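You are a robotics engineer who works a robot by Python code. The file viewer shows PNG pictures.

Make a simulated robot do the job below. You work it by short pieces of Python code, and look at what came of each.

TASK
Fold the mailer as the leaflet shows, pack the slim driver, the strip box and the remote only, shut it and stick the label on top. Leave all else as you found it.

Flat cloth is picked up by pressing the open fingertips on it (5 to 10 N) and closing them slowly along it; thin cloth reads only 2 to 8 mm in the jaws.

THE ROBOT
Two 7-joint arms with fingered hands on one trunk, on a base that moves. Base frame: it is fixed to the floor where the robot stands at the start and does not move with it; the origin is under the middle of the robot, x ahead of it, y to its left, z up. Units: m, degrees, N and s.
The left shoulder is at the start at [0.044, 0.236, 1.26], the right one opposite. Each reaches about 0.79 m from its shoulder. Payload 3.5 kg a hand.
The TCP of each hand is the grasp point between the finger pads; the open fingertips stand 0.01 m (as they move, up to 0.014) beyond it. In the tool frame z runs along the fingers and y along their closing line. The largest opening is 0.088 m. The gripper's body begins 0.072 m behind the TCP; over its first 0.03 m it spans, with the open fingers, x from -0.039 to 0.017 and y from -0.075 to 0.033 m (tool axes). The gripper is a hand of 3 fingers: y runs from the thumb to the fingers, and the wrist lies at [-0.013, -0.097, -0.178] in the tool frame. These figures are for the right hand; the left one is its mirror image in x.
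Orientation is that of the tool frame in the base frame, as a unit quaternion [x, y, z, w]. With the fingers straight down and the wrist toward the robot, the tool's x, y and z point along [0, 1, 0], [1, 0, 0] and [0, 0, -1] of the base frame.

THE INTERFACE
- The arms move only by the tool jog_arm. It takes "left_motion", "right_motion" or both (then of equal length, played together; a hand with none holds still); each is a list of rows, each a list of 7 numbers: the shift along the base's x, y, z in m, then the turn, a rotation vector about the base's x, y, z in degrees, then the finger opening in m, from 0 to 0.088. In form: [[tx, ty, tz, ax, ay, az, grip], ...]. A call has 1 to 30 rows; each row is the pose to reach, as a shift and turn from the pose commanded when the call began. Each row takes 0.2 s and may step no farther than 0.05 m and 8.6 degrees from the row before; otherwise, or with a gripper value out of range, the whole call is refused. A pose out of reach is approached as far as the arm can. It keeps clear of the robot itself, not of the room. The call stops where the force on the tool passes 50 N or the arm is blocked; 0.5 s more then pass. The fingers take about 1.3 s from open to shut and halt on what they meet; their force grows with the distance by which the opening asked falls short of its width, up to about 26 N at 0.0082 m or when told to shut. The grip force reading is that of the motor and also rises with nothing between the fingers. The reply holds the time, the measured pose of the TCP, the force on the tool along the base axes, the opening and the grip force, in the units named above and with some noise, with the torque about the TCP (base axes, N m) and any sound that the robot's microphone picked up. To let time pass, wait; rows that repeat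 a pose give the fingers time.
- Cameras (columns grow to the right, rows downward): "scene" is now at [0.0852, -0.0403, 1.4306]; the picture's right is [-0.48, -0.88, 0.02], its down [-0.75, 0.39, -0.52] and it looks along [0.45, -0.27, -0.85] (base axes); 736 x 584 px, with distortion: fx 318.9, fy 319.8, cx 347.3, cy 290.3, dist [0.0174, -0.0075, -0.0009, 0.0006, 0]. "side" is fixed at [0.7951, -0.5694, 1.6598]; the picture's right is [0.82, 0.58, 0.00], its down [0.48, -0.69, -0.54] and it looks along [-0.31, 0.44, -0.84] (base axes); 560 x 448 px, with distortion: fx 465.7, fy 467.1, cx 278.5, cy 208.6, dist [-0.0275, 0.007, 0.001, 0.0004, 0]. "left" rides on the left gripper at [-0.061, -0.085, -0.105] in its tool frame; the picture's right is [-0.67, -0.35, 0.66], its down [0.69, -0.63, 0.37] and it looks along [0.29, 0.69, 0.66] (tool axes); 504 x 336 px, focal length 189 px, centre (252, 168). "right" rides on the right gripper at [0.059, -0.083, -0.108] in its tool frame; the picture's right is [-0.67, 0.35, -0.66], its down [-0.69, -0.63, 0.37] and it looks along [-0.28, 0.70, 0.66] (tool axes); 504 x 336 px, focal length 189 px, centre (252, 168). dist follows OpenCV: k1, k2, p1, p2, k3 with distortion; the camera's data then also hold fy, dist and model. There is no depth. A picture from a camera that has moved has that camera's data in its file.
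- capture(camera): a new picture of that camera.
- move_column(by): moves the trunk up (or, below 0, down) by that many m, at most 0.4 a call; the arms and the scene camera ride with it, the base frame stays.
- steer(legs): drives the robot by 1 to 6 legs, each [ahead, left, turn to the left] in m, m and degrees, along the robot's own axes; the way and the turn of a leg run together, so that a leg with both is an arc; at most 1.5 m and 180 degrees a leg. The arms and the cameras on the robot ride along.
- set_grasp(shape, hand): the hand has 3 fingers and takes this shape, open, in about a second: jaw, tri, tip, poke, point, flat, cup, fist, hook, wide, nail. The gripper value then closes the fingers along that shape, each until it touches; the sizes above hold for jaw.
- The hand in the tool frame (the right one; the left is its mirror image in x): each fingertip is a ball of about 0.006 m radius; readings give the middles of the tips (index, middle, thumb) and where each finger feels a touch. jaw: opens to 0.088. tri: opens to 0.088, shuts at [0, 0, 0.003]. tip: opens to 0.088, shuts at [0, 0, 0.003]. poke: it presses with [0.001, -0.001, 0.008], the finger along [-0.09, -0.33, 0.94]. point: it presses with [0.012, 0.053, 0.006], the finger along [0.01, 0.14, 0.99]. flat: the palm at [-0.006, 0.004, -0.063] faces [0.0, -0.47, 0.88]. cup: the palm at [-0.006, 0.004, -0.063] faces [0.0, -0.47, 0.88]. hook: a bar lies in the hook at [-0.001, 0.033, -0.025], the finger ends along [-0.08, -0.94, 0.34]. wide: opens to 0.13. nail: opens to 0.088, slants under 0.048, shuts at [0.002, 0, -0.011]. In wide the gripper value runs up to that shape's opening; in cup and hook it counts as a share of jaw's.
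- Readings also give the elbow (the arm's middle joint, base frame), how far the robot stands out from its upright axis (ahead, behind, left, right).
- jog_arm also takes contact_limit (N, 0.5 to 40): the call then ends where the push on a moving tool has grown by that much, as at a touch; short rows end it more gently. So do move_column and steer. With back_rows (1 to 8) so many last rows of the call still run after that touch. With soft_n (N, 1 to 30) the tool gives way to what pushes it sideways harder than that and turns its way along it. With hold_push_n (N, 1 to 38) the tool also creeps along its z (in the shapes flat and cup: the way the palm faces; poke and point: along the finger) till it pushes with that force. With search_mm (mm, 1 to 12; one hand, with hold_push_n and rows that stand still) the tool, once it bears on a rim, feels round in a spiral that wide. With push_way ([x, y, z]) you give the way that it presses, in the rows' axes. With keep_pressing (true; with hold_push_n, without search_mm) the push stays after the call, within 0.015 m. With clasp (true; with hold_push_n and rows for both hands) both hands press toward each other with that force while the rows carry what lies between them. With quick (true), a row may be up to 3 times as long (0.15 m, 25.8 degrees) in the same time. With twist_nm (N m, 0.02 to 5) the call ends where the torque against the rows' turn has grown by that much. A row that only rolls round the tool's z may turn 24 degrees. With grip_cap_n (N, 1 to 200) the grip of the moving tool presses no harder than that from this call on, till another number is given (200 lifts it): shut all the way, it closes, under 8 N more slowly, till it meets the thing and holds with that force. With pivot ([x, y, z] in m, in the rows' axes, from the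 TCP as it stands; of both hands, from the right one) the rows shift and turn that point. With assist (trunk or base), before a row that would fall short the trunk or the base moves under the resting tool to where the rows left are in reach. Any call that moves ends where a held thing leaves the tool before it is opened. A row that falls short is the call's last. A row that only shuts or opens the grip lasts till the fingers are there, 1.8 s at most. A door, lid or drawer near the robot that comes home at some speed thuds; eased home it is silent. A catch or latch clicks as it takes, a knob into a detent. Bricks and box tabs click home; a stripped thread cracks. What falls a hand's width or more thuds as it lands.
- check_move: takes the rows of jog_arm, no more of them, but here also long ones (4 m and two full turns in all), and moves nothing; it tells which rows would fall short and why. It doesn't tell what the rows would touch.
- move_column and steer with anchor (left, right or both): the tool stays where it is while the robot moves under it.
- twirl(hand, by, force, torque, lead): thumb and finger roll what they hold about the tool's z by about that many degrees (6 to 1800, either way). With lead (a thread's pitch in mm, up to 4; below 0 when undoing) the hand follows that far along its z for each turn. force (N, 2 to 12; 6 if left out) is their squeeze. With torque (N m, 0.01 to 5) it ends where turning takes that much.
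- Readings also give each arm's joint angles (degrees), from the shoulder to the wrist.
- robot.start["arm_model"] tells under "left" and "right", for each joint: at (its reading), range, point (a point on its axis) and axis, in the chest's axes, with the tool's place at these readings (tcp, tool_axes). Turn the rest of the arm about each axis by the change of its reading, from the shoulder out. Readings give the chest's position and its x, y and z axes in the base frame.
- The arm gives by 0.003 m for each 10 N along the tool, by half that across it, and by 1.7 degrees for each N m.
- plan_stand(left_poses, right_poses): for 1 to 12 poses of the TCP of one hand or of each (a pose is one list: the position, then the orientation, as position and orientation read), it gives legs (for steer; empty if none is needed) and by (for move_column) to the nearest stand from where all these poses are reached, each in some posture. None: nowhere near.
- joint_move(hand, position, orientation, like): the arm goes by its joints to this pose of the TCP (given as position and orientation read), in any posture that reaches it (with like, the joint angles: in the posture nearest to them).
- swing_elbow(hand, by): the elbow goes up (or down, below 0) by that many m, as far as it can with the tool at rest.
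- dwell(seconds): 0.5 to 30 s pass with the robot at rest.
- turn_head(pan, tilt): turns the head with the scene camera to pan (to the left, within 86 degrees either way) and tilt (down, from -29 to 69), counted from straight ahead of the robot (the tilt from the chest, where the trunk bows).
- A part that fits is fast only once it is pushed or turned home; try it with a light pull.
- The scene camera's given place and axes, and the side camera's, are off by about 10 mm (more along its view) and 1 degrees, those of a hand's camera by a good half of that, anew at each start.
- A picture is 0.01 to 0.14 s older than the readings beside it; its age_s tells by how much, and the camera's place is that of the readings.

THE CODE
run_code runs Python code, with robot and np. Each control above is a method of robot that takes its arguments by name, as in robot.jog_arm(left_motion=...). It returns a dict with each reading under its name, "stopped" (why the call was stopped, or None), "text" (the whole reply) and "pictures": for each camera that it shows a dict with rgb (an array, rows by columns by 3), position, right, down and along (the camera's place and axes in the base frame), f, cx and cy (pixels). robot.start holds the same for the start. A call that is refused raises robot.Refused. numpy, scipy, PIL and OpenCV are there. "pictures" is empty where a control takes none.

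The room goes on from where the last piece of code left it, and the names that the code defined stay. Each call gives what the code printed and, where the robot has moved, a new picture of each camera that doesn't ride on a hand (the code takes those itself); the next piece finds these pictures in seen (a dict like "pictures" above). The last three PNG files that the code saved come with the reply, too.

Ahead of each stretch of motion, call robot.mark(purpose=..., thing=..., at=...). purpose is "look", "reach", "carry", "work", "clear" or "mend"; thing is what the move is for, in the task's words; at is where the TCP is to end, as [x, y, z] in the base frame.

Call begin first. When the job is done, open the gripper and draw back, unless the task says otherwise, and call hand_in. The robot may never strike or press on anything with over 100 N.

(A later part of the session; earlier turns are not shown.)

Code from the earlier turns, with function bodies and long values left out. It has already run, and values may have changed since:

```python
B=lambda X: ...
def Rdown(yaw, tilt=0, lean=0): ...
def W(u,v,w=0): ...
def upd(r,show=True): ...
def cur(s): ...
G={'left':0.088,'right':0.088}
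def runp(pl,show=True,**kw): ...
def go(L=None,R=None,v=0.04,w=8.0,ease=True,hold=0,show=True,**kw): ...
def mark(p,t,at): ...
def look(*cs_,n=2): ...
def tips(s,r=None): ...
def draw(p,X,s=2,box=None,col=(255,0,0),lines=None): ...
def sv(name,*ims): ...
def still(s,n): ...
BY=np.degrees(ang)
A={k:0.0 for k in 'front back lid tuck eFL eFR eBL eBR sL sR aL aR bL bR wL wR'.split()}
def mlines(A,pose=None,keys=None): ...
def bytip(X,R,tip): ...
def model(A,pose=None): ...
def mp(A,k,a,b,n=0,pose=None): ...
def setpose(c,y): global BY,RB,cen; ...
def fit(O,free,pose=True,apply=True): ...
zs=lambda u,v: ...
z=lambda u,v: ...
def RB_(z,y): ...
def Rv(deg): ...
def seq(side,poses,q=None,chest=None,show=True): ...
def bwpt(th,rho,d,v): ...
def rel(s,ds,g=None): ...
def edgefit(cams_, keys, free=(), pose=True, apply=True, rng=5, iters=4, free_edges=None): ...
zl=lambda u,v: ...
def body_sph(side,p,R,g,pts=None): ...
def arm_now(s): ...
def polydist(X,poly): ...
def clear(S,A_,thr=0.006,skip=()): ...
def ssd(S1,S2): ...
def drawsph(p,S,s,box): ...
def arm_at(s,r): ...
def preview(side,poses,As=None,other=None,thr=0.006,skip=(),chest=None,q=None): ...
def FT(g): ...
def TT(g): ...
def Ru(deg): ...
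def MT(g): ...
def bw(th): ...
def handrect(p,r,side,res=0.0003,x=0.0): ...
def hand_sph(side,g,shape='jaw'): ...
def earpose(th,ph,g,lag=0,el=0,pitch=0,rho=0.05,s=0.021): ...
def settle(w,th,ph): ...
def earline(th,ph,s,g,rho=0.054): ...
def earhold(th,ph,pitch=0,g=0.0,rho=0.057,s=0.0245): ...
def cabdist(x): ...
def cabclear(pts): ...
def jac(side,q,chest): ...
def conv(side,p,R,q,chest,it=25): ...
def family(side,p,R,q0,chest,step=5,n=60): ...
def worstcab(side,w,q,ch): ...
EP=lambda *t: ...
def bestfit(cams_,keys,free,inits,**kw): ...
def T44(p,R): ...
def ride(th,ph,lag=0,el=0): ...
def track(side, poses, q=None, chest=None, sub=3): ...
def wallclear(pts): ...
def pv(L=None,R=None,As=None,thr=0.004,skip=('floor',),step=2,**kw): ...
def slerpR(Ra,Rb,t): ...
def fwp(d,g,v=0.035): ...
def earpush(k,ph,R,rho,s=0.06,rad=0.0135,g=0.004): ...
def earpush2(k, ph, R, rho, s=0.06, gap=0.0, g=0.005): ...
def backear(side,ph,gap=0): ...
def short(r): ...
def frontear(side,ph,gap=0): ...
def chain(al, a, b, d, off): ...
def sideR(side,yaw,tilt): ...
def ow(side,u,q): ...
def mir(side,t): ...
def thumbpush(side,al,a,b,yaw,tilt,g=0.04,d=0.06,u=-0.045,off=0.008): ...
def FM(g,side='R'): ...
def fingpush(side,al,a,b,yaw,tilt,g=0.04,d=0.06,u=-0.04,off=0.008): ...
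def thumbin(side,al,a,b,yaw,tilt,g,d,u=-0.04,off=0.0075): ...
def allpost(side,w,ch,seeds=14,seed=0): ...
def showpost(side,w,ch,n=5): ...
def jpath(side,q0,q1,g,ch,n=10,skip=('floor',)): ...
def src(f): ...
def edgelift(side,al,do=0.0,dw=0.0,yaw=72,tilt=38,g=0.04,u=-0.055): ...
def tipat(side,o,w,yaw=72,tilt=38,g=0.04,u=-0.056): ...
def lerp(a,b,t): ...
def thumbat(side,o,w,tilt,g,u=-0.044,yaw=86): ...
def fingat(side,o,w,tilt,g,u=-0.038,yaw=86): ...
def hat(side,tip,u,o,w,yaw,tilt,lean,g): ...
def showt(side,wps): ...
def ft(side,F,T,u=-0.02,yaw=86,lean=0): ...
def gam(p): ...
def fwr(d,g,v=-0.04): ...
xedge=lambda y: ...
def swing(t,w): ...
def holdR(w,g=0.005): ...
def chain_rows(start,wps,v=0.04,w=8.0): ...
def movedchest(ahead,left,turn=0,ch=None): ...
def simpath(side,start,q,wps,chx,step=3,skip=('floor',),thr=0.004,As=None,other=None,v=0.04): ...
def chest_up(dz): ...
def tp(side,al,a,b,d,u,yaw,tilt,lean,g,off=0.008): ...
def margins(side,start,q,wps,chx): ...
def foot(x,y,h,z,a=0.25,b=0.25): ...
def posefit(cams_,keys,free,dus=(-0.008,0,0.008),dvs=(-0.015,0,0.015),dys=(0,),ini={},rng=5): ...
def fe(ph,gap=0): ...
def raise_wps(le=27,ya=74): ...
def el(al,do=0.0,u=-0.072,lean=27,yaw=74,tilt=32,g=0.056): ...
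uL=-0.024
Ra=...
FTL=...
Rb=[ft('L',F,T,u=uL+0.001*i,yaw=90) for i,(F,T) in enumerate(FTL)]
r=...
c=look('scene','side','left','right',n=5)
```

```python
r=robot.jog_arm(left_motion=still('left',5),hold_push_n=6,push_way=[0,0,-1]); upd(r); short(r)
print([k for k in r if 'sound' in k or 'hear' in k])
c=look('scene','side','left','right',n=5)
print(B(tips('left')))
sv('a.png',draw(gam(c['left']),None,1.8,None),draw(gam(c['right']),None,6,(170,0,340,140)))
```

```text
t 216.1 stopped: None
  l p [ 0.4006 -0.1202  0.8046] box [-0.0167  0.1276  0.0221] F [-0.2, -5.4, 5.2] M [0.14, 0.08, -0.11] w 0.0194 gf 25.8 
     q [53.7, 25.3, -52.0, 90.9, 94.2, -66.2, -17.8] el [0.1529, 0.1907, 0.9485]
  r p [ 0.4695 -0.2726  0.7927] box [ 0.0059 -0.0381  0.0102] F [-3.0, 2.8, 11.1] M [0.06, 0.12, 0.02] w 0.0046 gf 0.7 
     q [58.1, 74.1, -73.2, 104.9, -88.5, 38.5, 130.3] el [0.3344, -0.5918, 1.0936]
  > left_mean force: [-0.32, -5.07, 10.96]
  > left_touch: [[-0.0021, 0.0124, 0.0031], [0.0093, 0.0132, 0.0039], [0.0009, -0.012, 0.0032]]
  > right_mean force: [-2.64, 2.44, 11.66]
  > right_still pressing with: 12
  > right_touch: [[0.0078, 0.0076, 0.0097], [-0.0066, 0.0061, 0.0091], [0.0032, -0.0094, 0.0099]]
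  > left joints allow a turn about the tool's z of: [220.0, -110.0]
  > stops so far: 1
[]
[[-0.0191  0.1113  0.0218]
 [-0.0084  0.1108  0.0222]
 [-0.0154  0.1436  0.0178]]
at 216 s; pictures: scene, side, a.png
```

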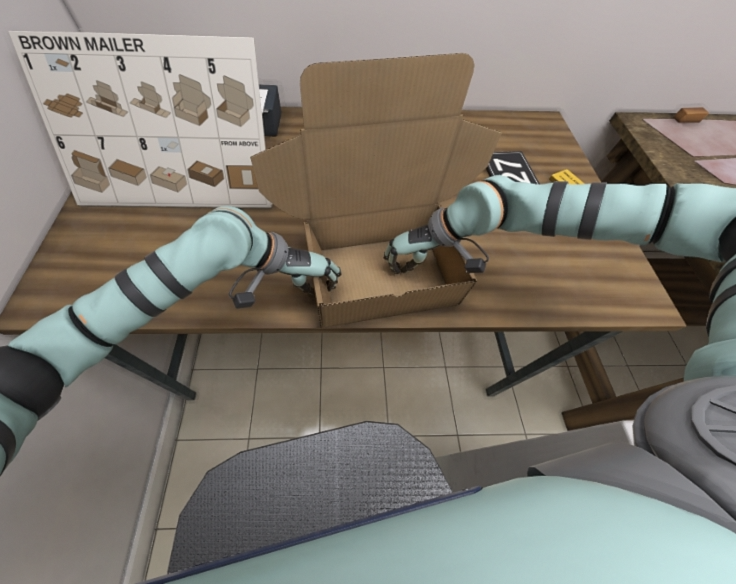

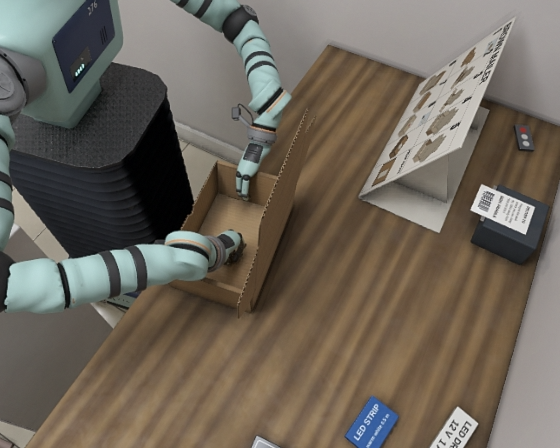

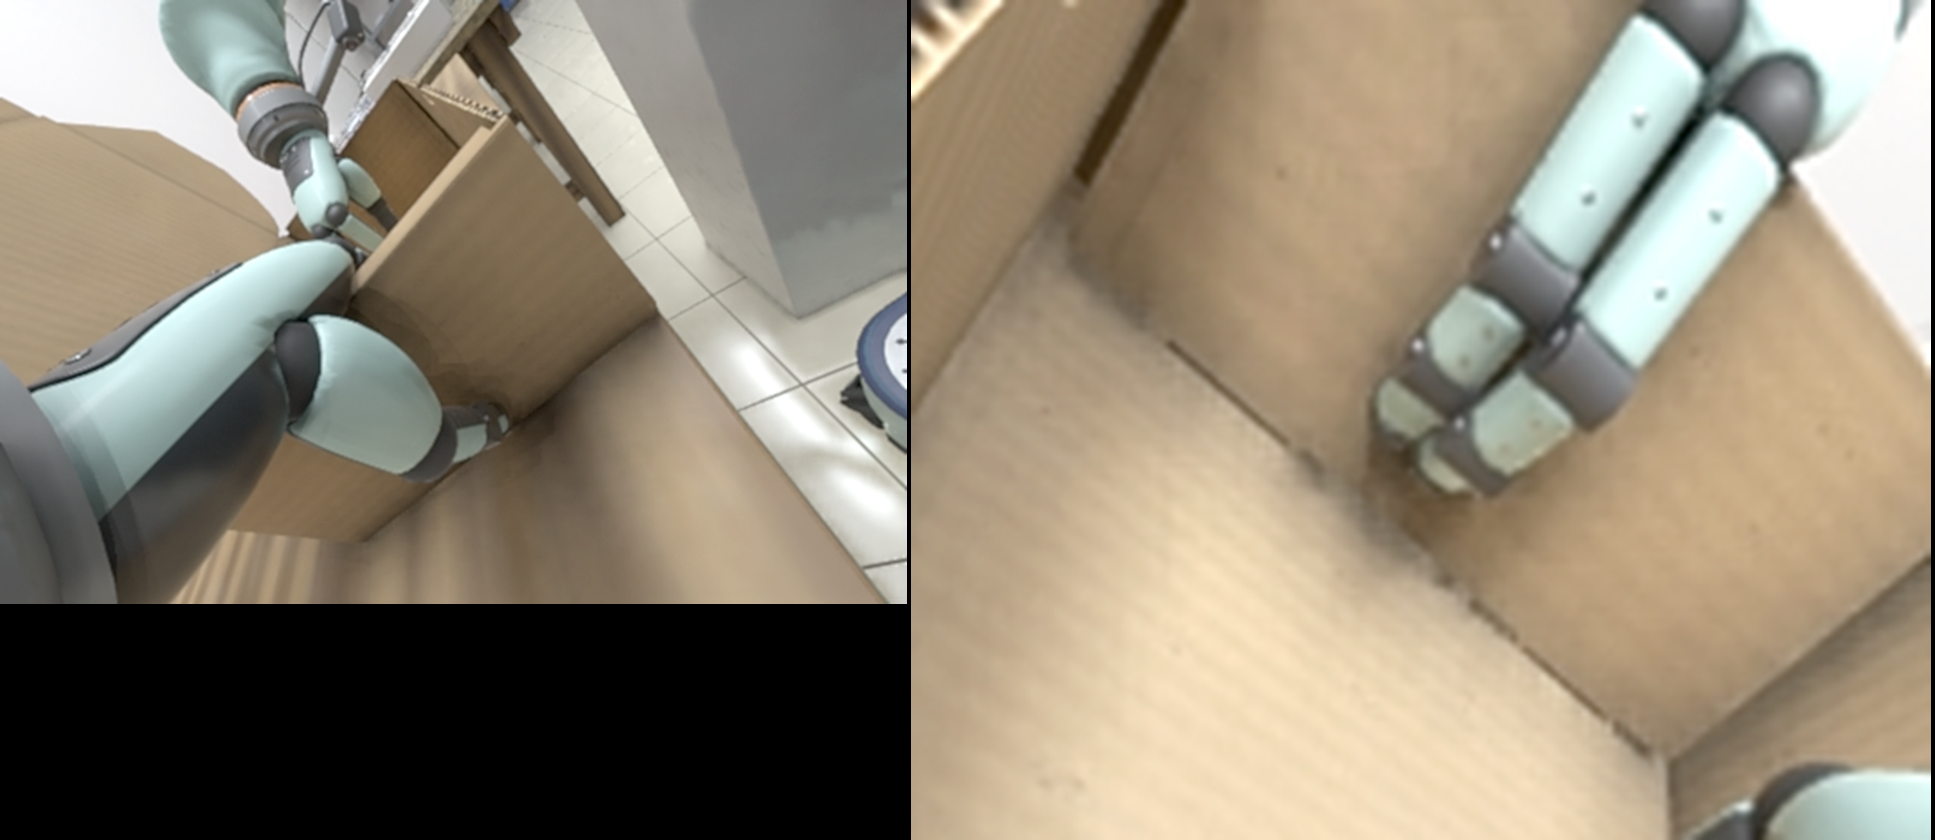

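```python
c=look('scene','side','left','right',n=8)
KFc={'tuck':[0,1,2,3,4,5,6],'wL':[1,2,3,4,5],'wR':[1,2,3,4,5],'front':[1],'sR':[0,1,2],'sL':[0,1,2]}
A.update(aL=85,bL=83,sL=89)
posefit([c['scene'],c['side']],KFc,('front','back','sL'),dus=(0,),dvs=(0,0.004),dys=(0,1),rng=3)
print(B(tips('left')))
slots=[[W(u0_,0.1225),W(u1_,0.1225),W(u1_,0.1275),W(u0_,0.1275),W(u0_,0.1225)] for u0_,u1_ in((-0.064,-0.028),(0.028,0.064))]
sv('a.png',draw(gam(c['right']),None,8,(180,15,330,145),lines=slots+mlines(A,keys=('floor',))))
sv('b.png',draw(gam(c['side']),None,8,(185,135,300,230)),draw(gam(c['scene']),None,8,(280,210,390,335)))
sv('c.png',draw(gam(c['left']),None,8,(190,40,300,170)),draw(gam(c['right']),None,8,(280,0,380,130)))
```

```text
edgefit cen [ 0.451  -0.2326  0.7825] yaw 15.86 {'front': 91.5, 'back': 85.8, 'sL': 87.9} n 286 med 0.42
[[-0.0199  0.1056  0.0218]
 [-0.0092  0.1052  0.0222]
 [-0.0167  0.1379  0.0178]]
at 216 s; pictures: a.png, b.png, c.png
```

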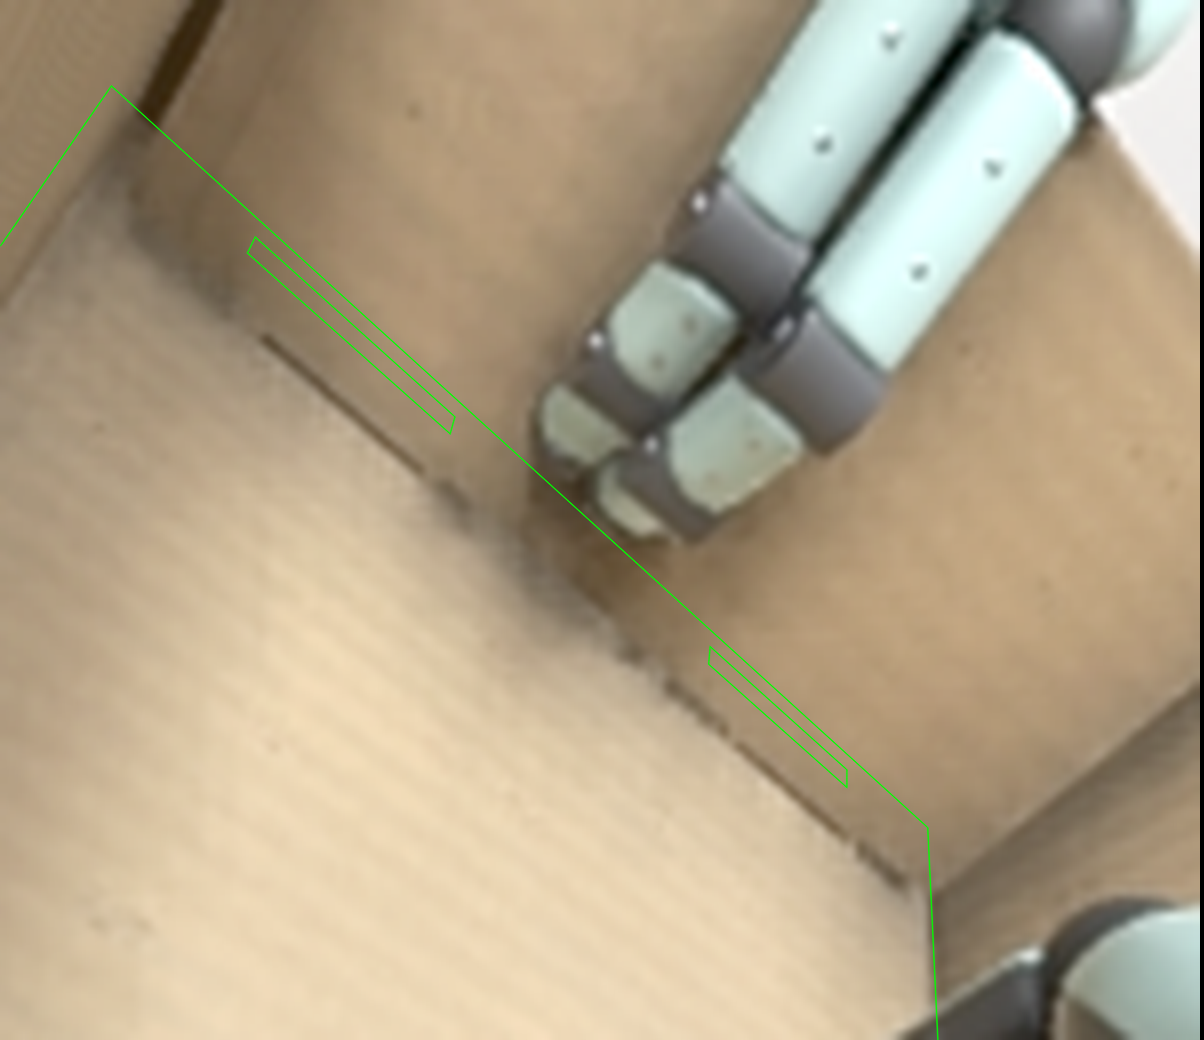

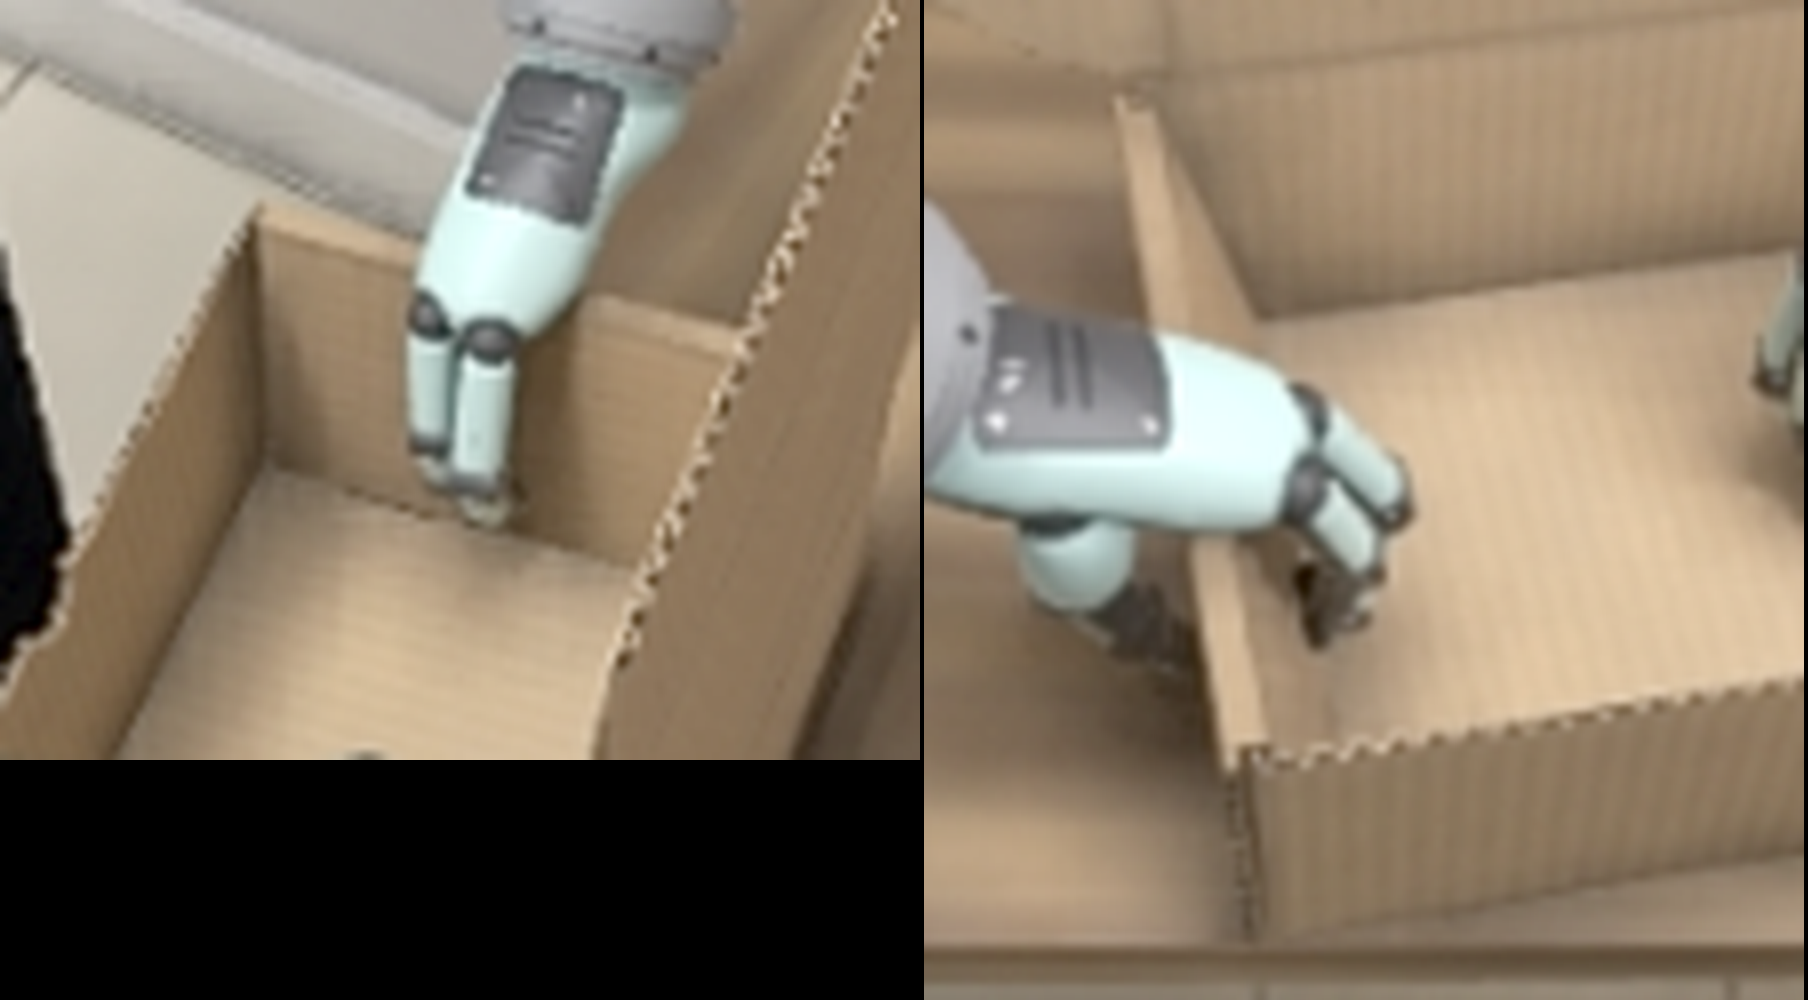

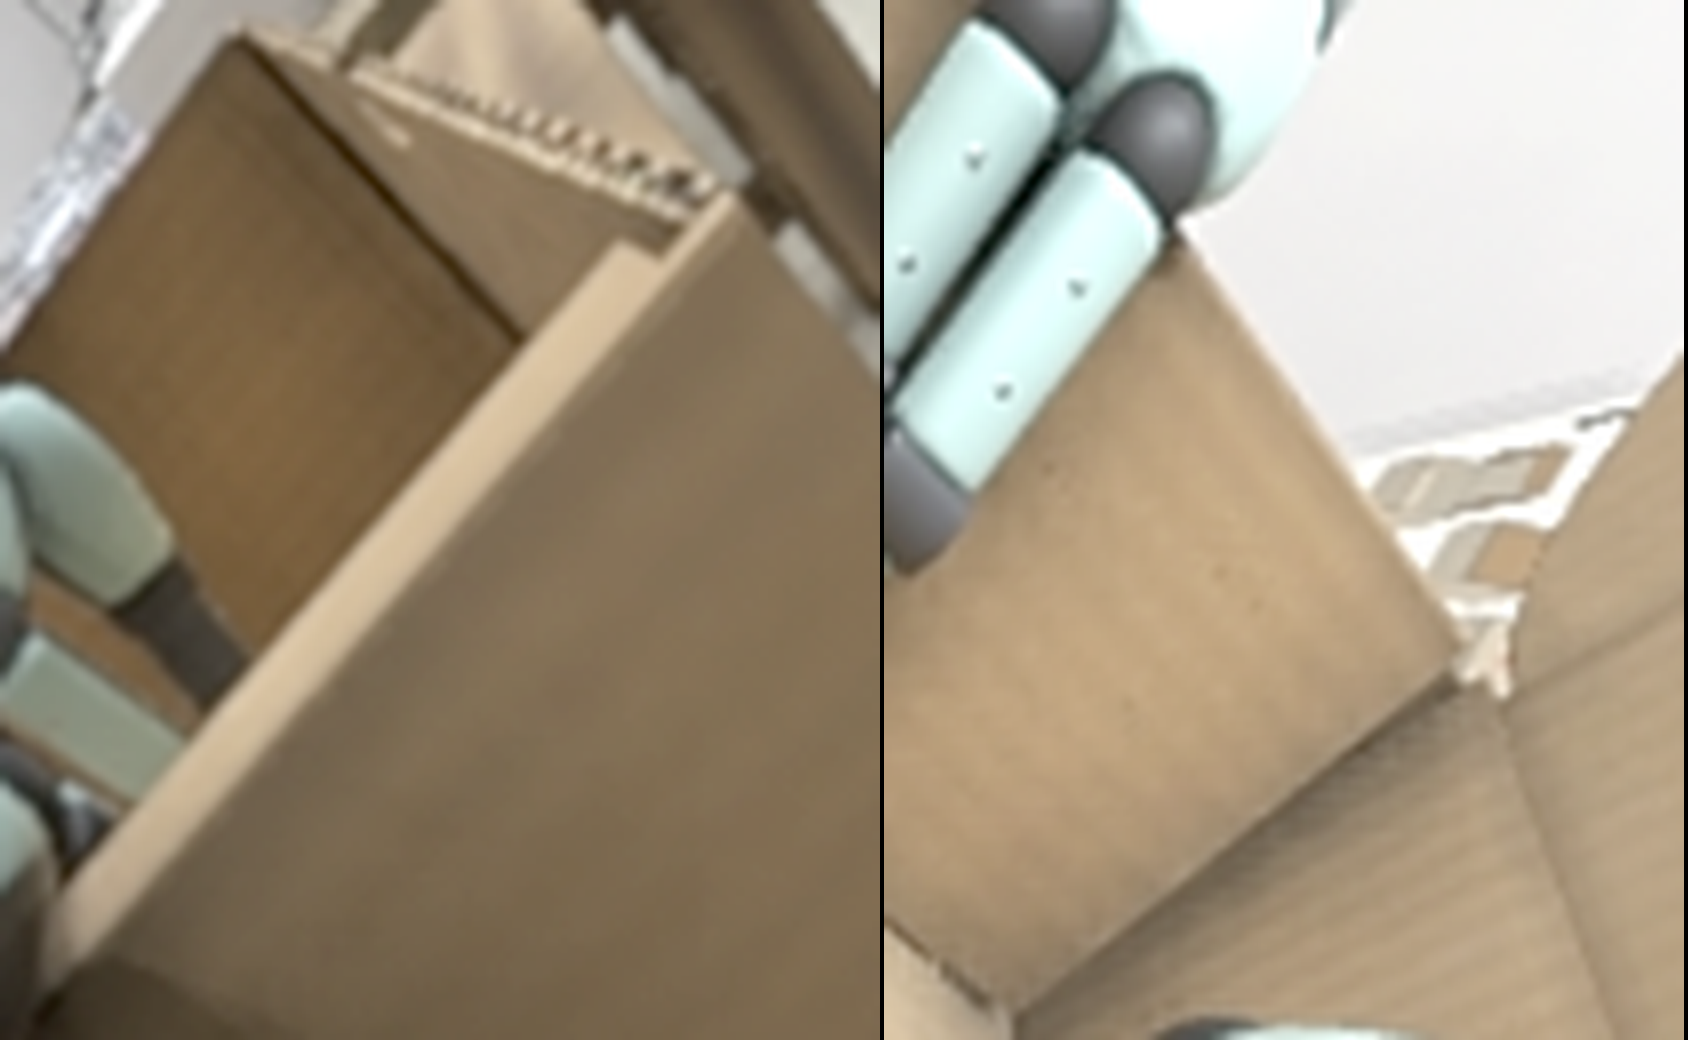

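```python
p,R=cur('left'); print(B(p))
w1=(W(-0.0175,0.1255,0.0265),Rdown(BY-90,14,0),0.0); w2=(W(-0.0175,0.1285,0.029),Rdown(BY-90,14,0),0.0)
mark('mend','left roll flap of the mailer',w2[0])
r=go(L=[w1,w2],v=0.003,w=2,hold=2); short(r)
print([k for k in r if 'sound' in k or 'hear' in k])
c=look('scene','side','left','right',n=5)
print(B(tips('left')))
sv('a.png',draw(gam(c['left']),None,6,(190,40,300,170)),draw(gam(c['right']),None,7,(170,0,340,140)))
```

```text
[-0.0177  0.1219  0.0221]
t 217.6 stopped: None
  l p [ 0.4001 -0.1141  0.8067] box [-0.0166  0.1279  0.0242] F [2.3, -5.7, -4.9] M [0.53, 0.24, 0.04] w 0.0165 gf 26.1 
     q [51.7, 26.6, -50.3, 91.9, 96.5, -65.0, -21.6] el [0.1482, 0.1944, 0.9409]
  r p [ 0.4704 -0.2728  0.7924] box [ 0.0077 -0.044   0.0099] F [-2.5, 3.4, 12.2] M [0.11, 0.08, -0.01] w 0.0046 gf 0.7 
     q [58.1, 74.3, -73.1, 105.1, -88.5, 38.4, 130.4] el [0.3344, -0.5918, 1.0936]
  > left_mean force: [2.82, -6.2, -5.54]
  > left_touch: [[-0.0016, 0.0103, 0.002], [0.008, 0.0107, 0.0027], [0.0008, -0.0122, 0.003]]
  > right_mean force: [-1.69, 3.19, 12.7]
  > right_still pressing with: 12
  > right_touch: [[0.0076, 0.008, 0.0099], [-0.0059, 0.006, 0.0095], [0.0037, -0.0089, 0.0094]]
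  > left joints allow a turn about the tool's z of: [220.0, -110.0]
  > stops so far: 1
[]
[[-0.019   0.1137  0.025 ]
 [-0.0079  0.1132  0.0239]
 [-0.0158  0.1425  0.0187]]
at 218 s; pictures: scene, side, a.png
```

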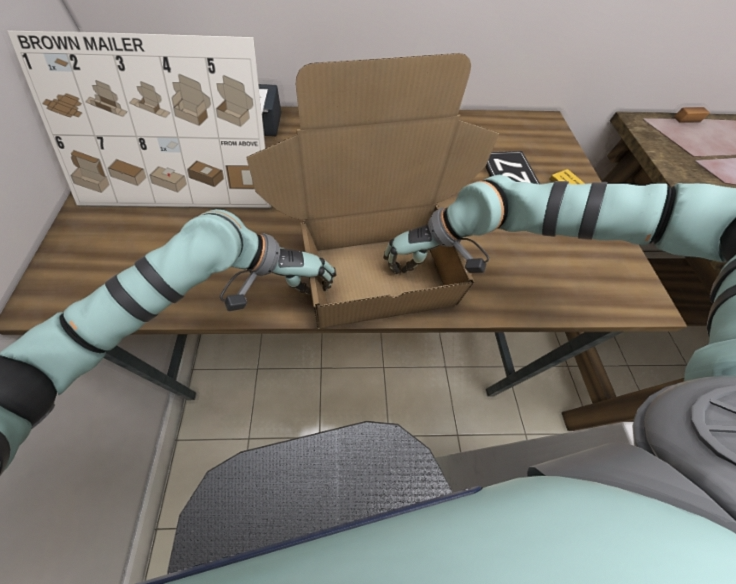

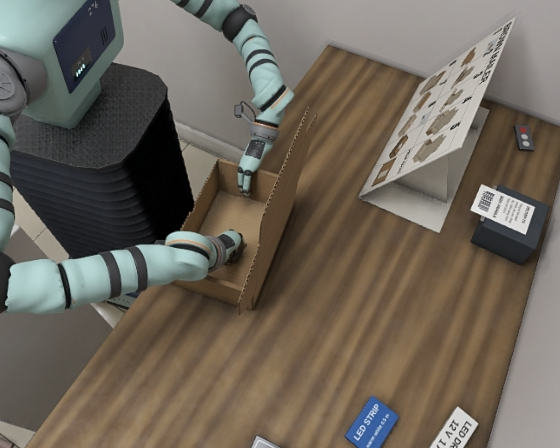

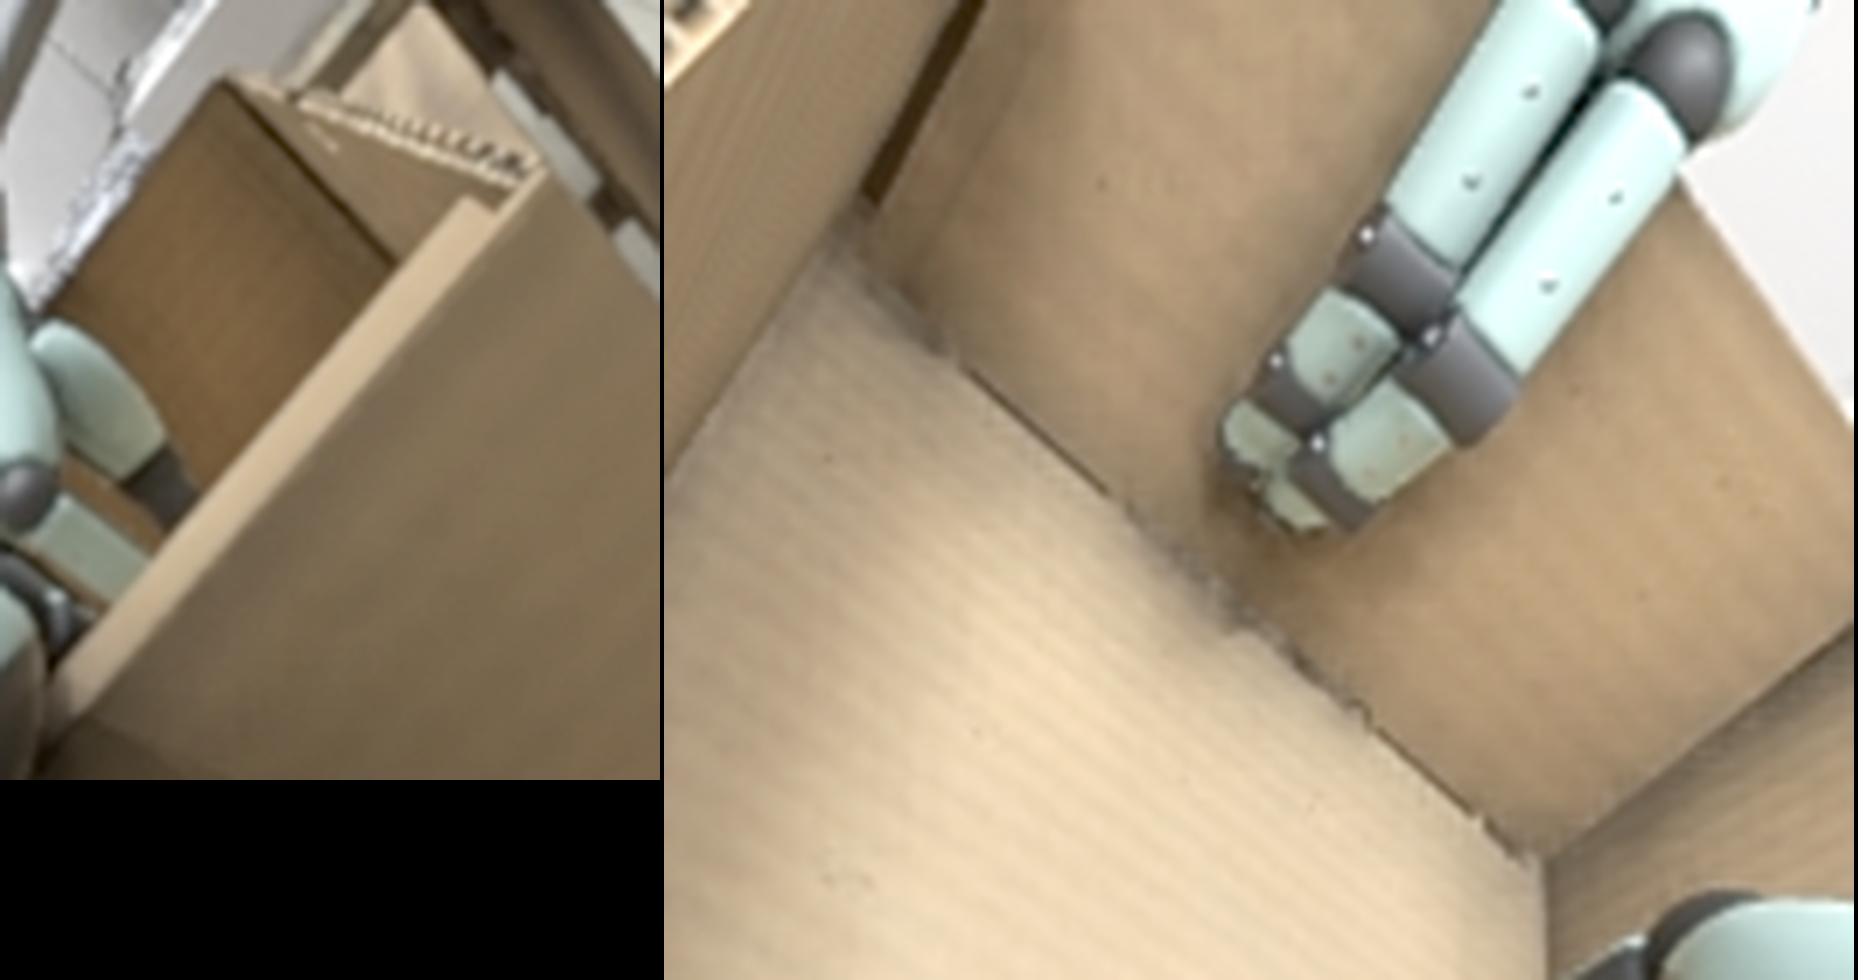

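```python
def Lh(o,w,tilt,g,u=-0.017): return (W(u,o,w),Rdown(BY-90,tilt,0),g)
rows=[Lh(0.1275,0.026,12,0.02),Lh(0.1275,0.0285,7,0.024),Lh(0.1275,0.030,2,0.022),Lh(0.128,0.030,1,0.01),Lh(0.1285,0.030,1,0.0),Lh(0.129,0.031,4,0.0),Lh(0.130,0.0325,8,0.0),Lh(0.131,0.034,12,0.0),Lh(0.132,0.035,16,0.0),Lh(0.132,0.035,16,0.0)]
mark('mend','left roll flap of the mailer',rows[-1][0])
r=runp({'left':rows}); short(r)
print([k for k in r if 'sound' in k or 'hear' in k])
c=look('scene','side','left','right',n=5)
print(B(tips('left')))
sv('a.png',draw(gam(c['left']),None,6,(190,40,300,170)),draw(gam(c['right']),None,7,(170,0,340,140)))
```

```text
t 220.3 stopped: None
  l p [ 0.3991 -0.1107  0.8159] box [-0.0166  0.1315  0.0334] F [1.1, -1.0, -6.5] M [0.71, 0.14, 0.21] w 0.0088 gf 26.0 
     q [50.3, 27.9, -48.8, 93.9, 97.5, -63.2, -23.7] el [0.1385, 0.2007, 0.942]
  r p [ 0.4698 -0.2734  0.7938] box [ 0.0069 -0.0444  0.0113] F [-0.2, -0.8, 11.2] M [-0.03, 0.07, -0.01] w 0.0046 gf 1.1 
     q [58.2, 74.5, -73.2, 105.4, -89.0, 38.5, 130.9] el [0.3383, -0.5915, 1.0932]
  > left_touch: [[-0.0113, 0.0041, 0.0018], [0.0087, 0.0037, 0.0005], [-0.0007, -0.0069, 0.0018]]
  > right_still pressing with: 12
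  > right_touch: [[0.0086, 0.0081, 0.0091], [-0.0059, 0.0065, 0.0105], [0.003, -0.0098, 0.01]]
  > left joints allow a turn about the tool's z of: [210.0, -110.0]
  > stops so far: 1
[]
[[-0.0282  0.125   0.0345]
 [-0.0074  0.1236  0.0338]
 [-0.0162  0.1396  0.0301]]
at 220 s; pictures: scene, side, a.png
```

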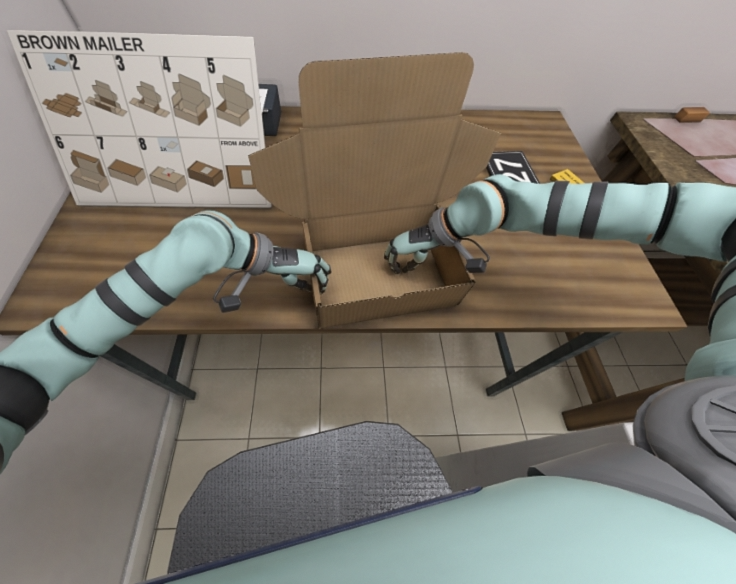

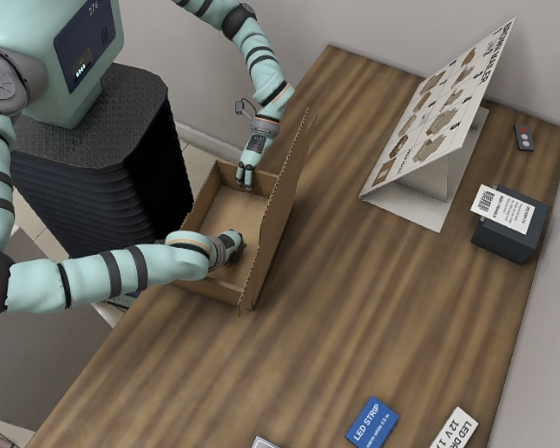

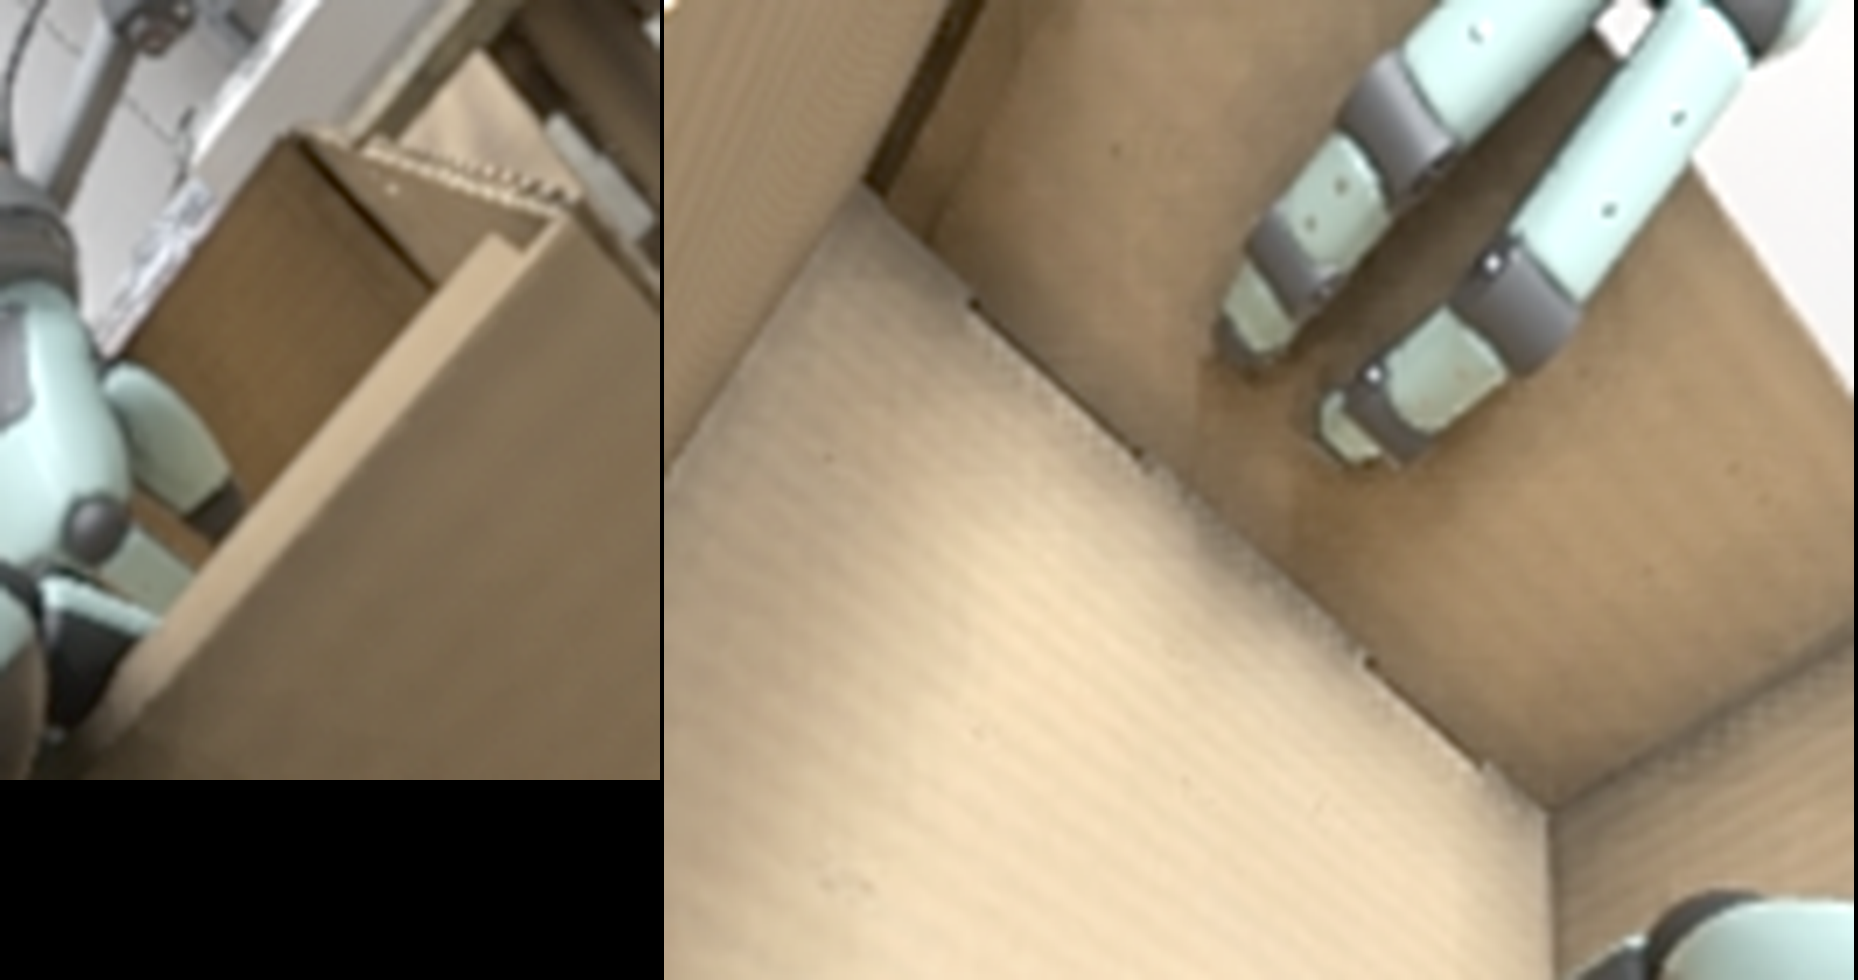

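```python
rows=[Lh(0.1315,0.0325,13,0.0),Lh(0.131,0.030,9,0.0),Lh(0.131,0.028,6,0.0),Lh(0.131,0.028,6,0.0),Lh(0.131,0.029,6,0.016),Lh(0.131,0.033,6,0.028),Lh(0.131,0.045,6,0.03)]
mark('work','left roll flap of the mailer',rows[3][0])
r=runp({'left':rows[:4]}); short(r); print([k for k in r if 'sound' in k or 'hear' in k])
c1=look('right',n=4)
mark('clear','left roll flap of the mailer',rows[-1][0])
r=runp({'left':rows[4:]}); short(r)
c=look('scene','side','left','right',n=5)
print(B(tips('left')))
sv('a.png',draw(gam(c1['right']),None,6,(170,0,330,140)),draw(gam(c['right']),None,6,(170,0,330,140)))
sv('b.png',draw(gam(c['left']),None,3))
```

```text
t 221.4 stopped: None
  l p [ 0.399  -0.1097  0.8133] box [-0.0164  0.1324  0.0308] F [-1.6, -0.3, 0.9] M [-0.01, -0.01, -0.01] w 0.0091 gf 25.9 
     q [56.1, 27.4, -53.5, 92.8, 95.2, -68.4, -14.6] el [0.1641, 0.1966, 0.9634]
  r p [ 0.4697 -0.2735  0.7933] box [ 0.0068 -0.0444  0.0108] F [0.4, -1.8, 14.1] M [-0.1, 0.08, 0.01] w 0.0047 gf 0.8 
     q [58.1, 74.3, -73.2, 105.0, -88.8, 38.5, 130.5] el [0.3351, -0.5901, 1.0953]
  > left_touch: [[-0.004, 0.0054, 0.0018], [0.0088, 0.0046, 0.0012], [0.0007, -0.0046, 0.001]]
  > right_still pressing with: 12
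  > right_touch: [[0.0079, 0.0071, 0.0101], [-0.0063, 0.0066, 0.0096], [0.0022, -0.0095, 0.0095]]
  > left joints allow a turn about the tool's z of: [220.0, -120.0]
  > stops so far: 1
[]
t 222.5 stopped: None
  l p [ 0.398  -0.1121  0.8269] box [-0.018   0.1304  0.0444] F [-0.2, 0.6, 0.5] M [0.03, 0.0, 0.02] w 0.0251 gf 0.1 
     q [58.3, 28.0, -53.8, 94.2, 96.0, -70.1, -11.2] el [0.1682, 0.2, 0.9694]
  r p [ 0.4698 -0.2737  0.7933] box [ 0.0069 -0.0447  0.0108] F [-1.7, 0.4, 11.3] M [-0.02, 0.08, 0.01] w 0.0047 gf 0.2 
     q [58.2, 74.3, -73.2, 105.1, -88.7, 38.7, 130.5] el [0.3351, -0.5901, 1.0953]
  > right_still pressing with: 12
  > right_touch: [[0.008, 0.0081, 0.0097], [-0.006, 0.0062, 0.0105], [0.003, -0.0101, 0.01]]
  > left joints allow a turn about the tool's z of: [220.0, -120.0]
  > heard: click, click
  > stops so far: 1
!! None ['heard: click, click']
[[-0.0224  0.1123  0.044 ]
 [-0.009   0.112   0.0434]
 [-0.0171  0.1482  0.0399]]
at 222 s; pictures: scene, side, a.png, b.png
```

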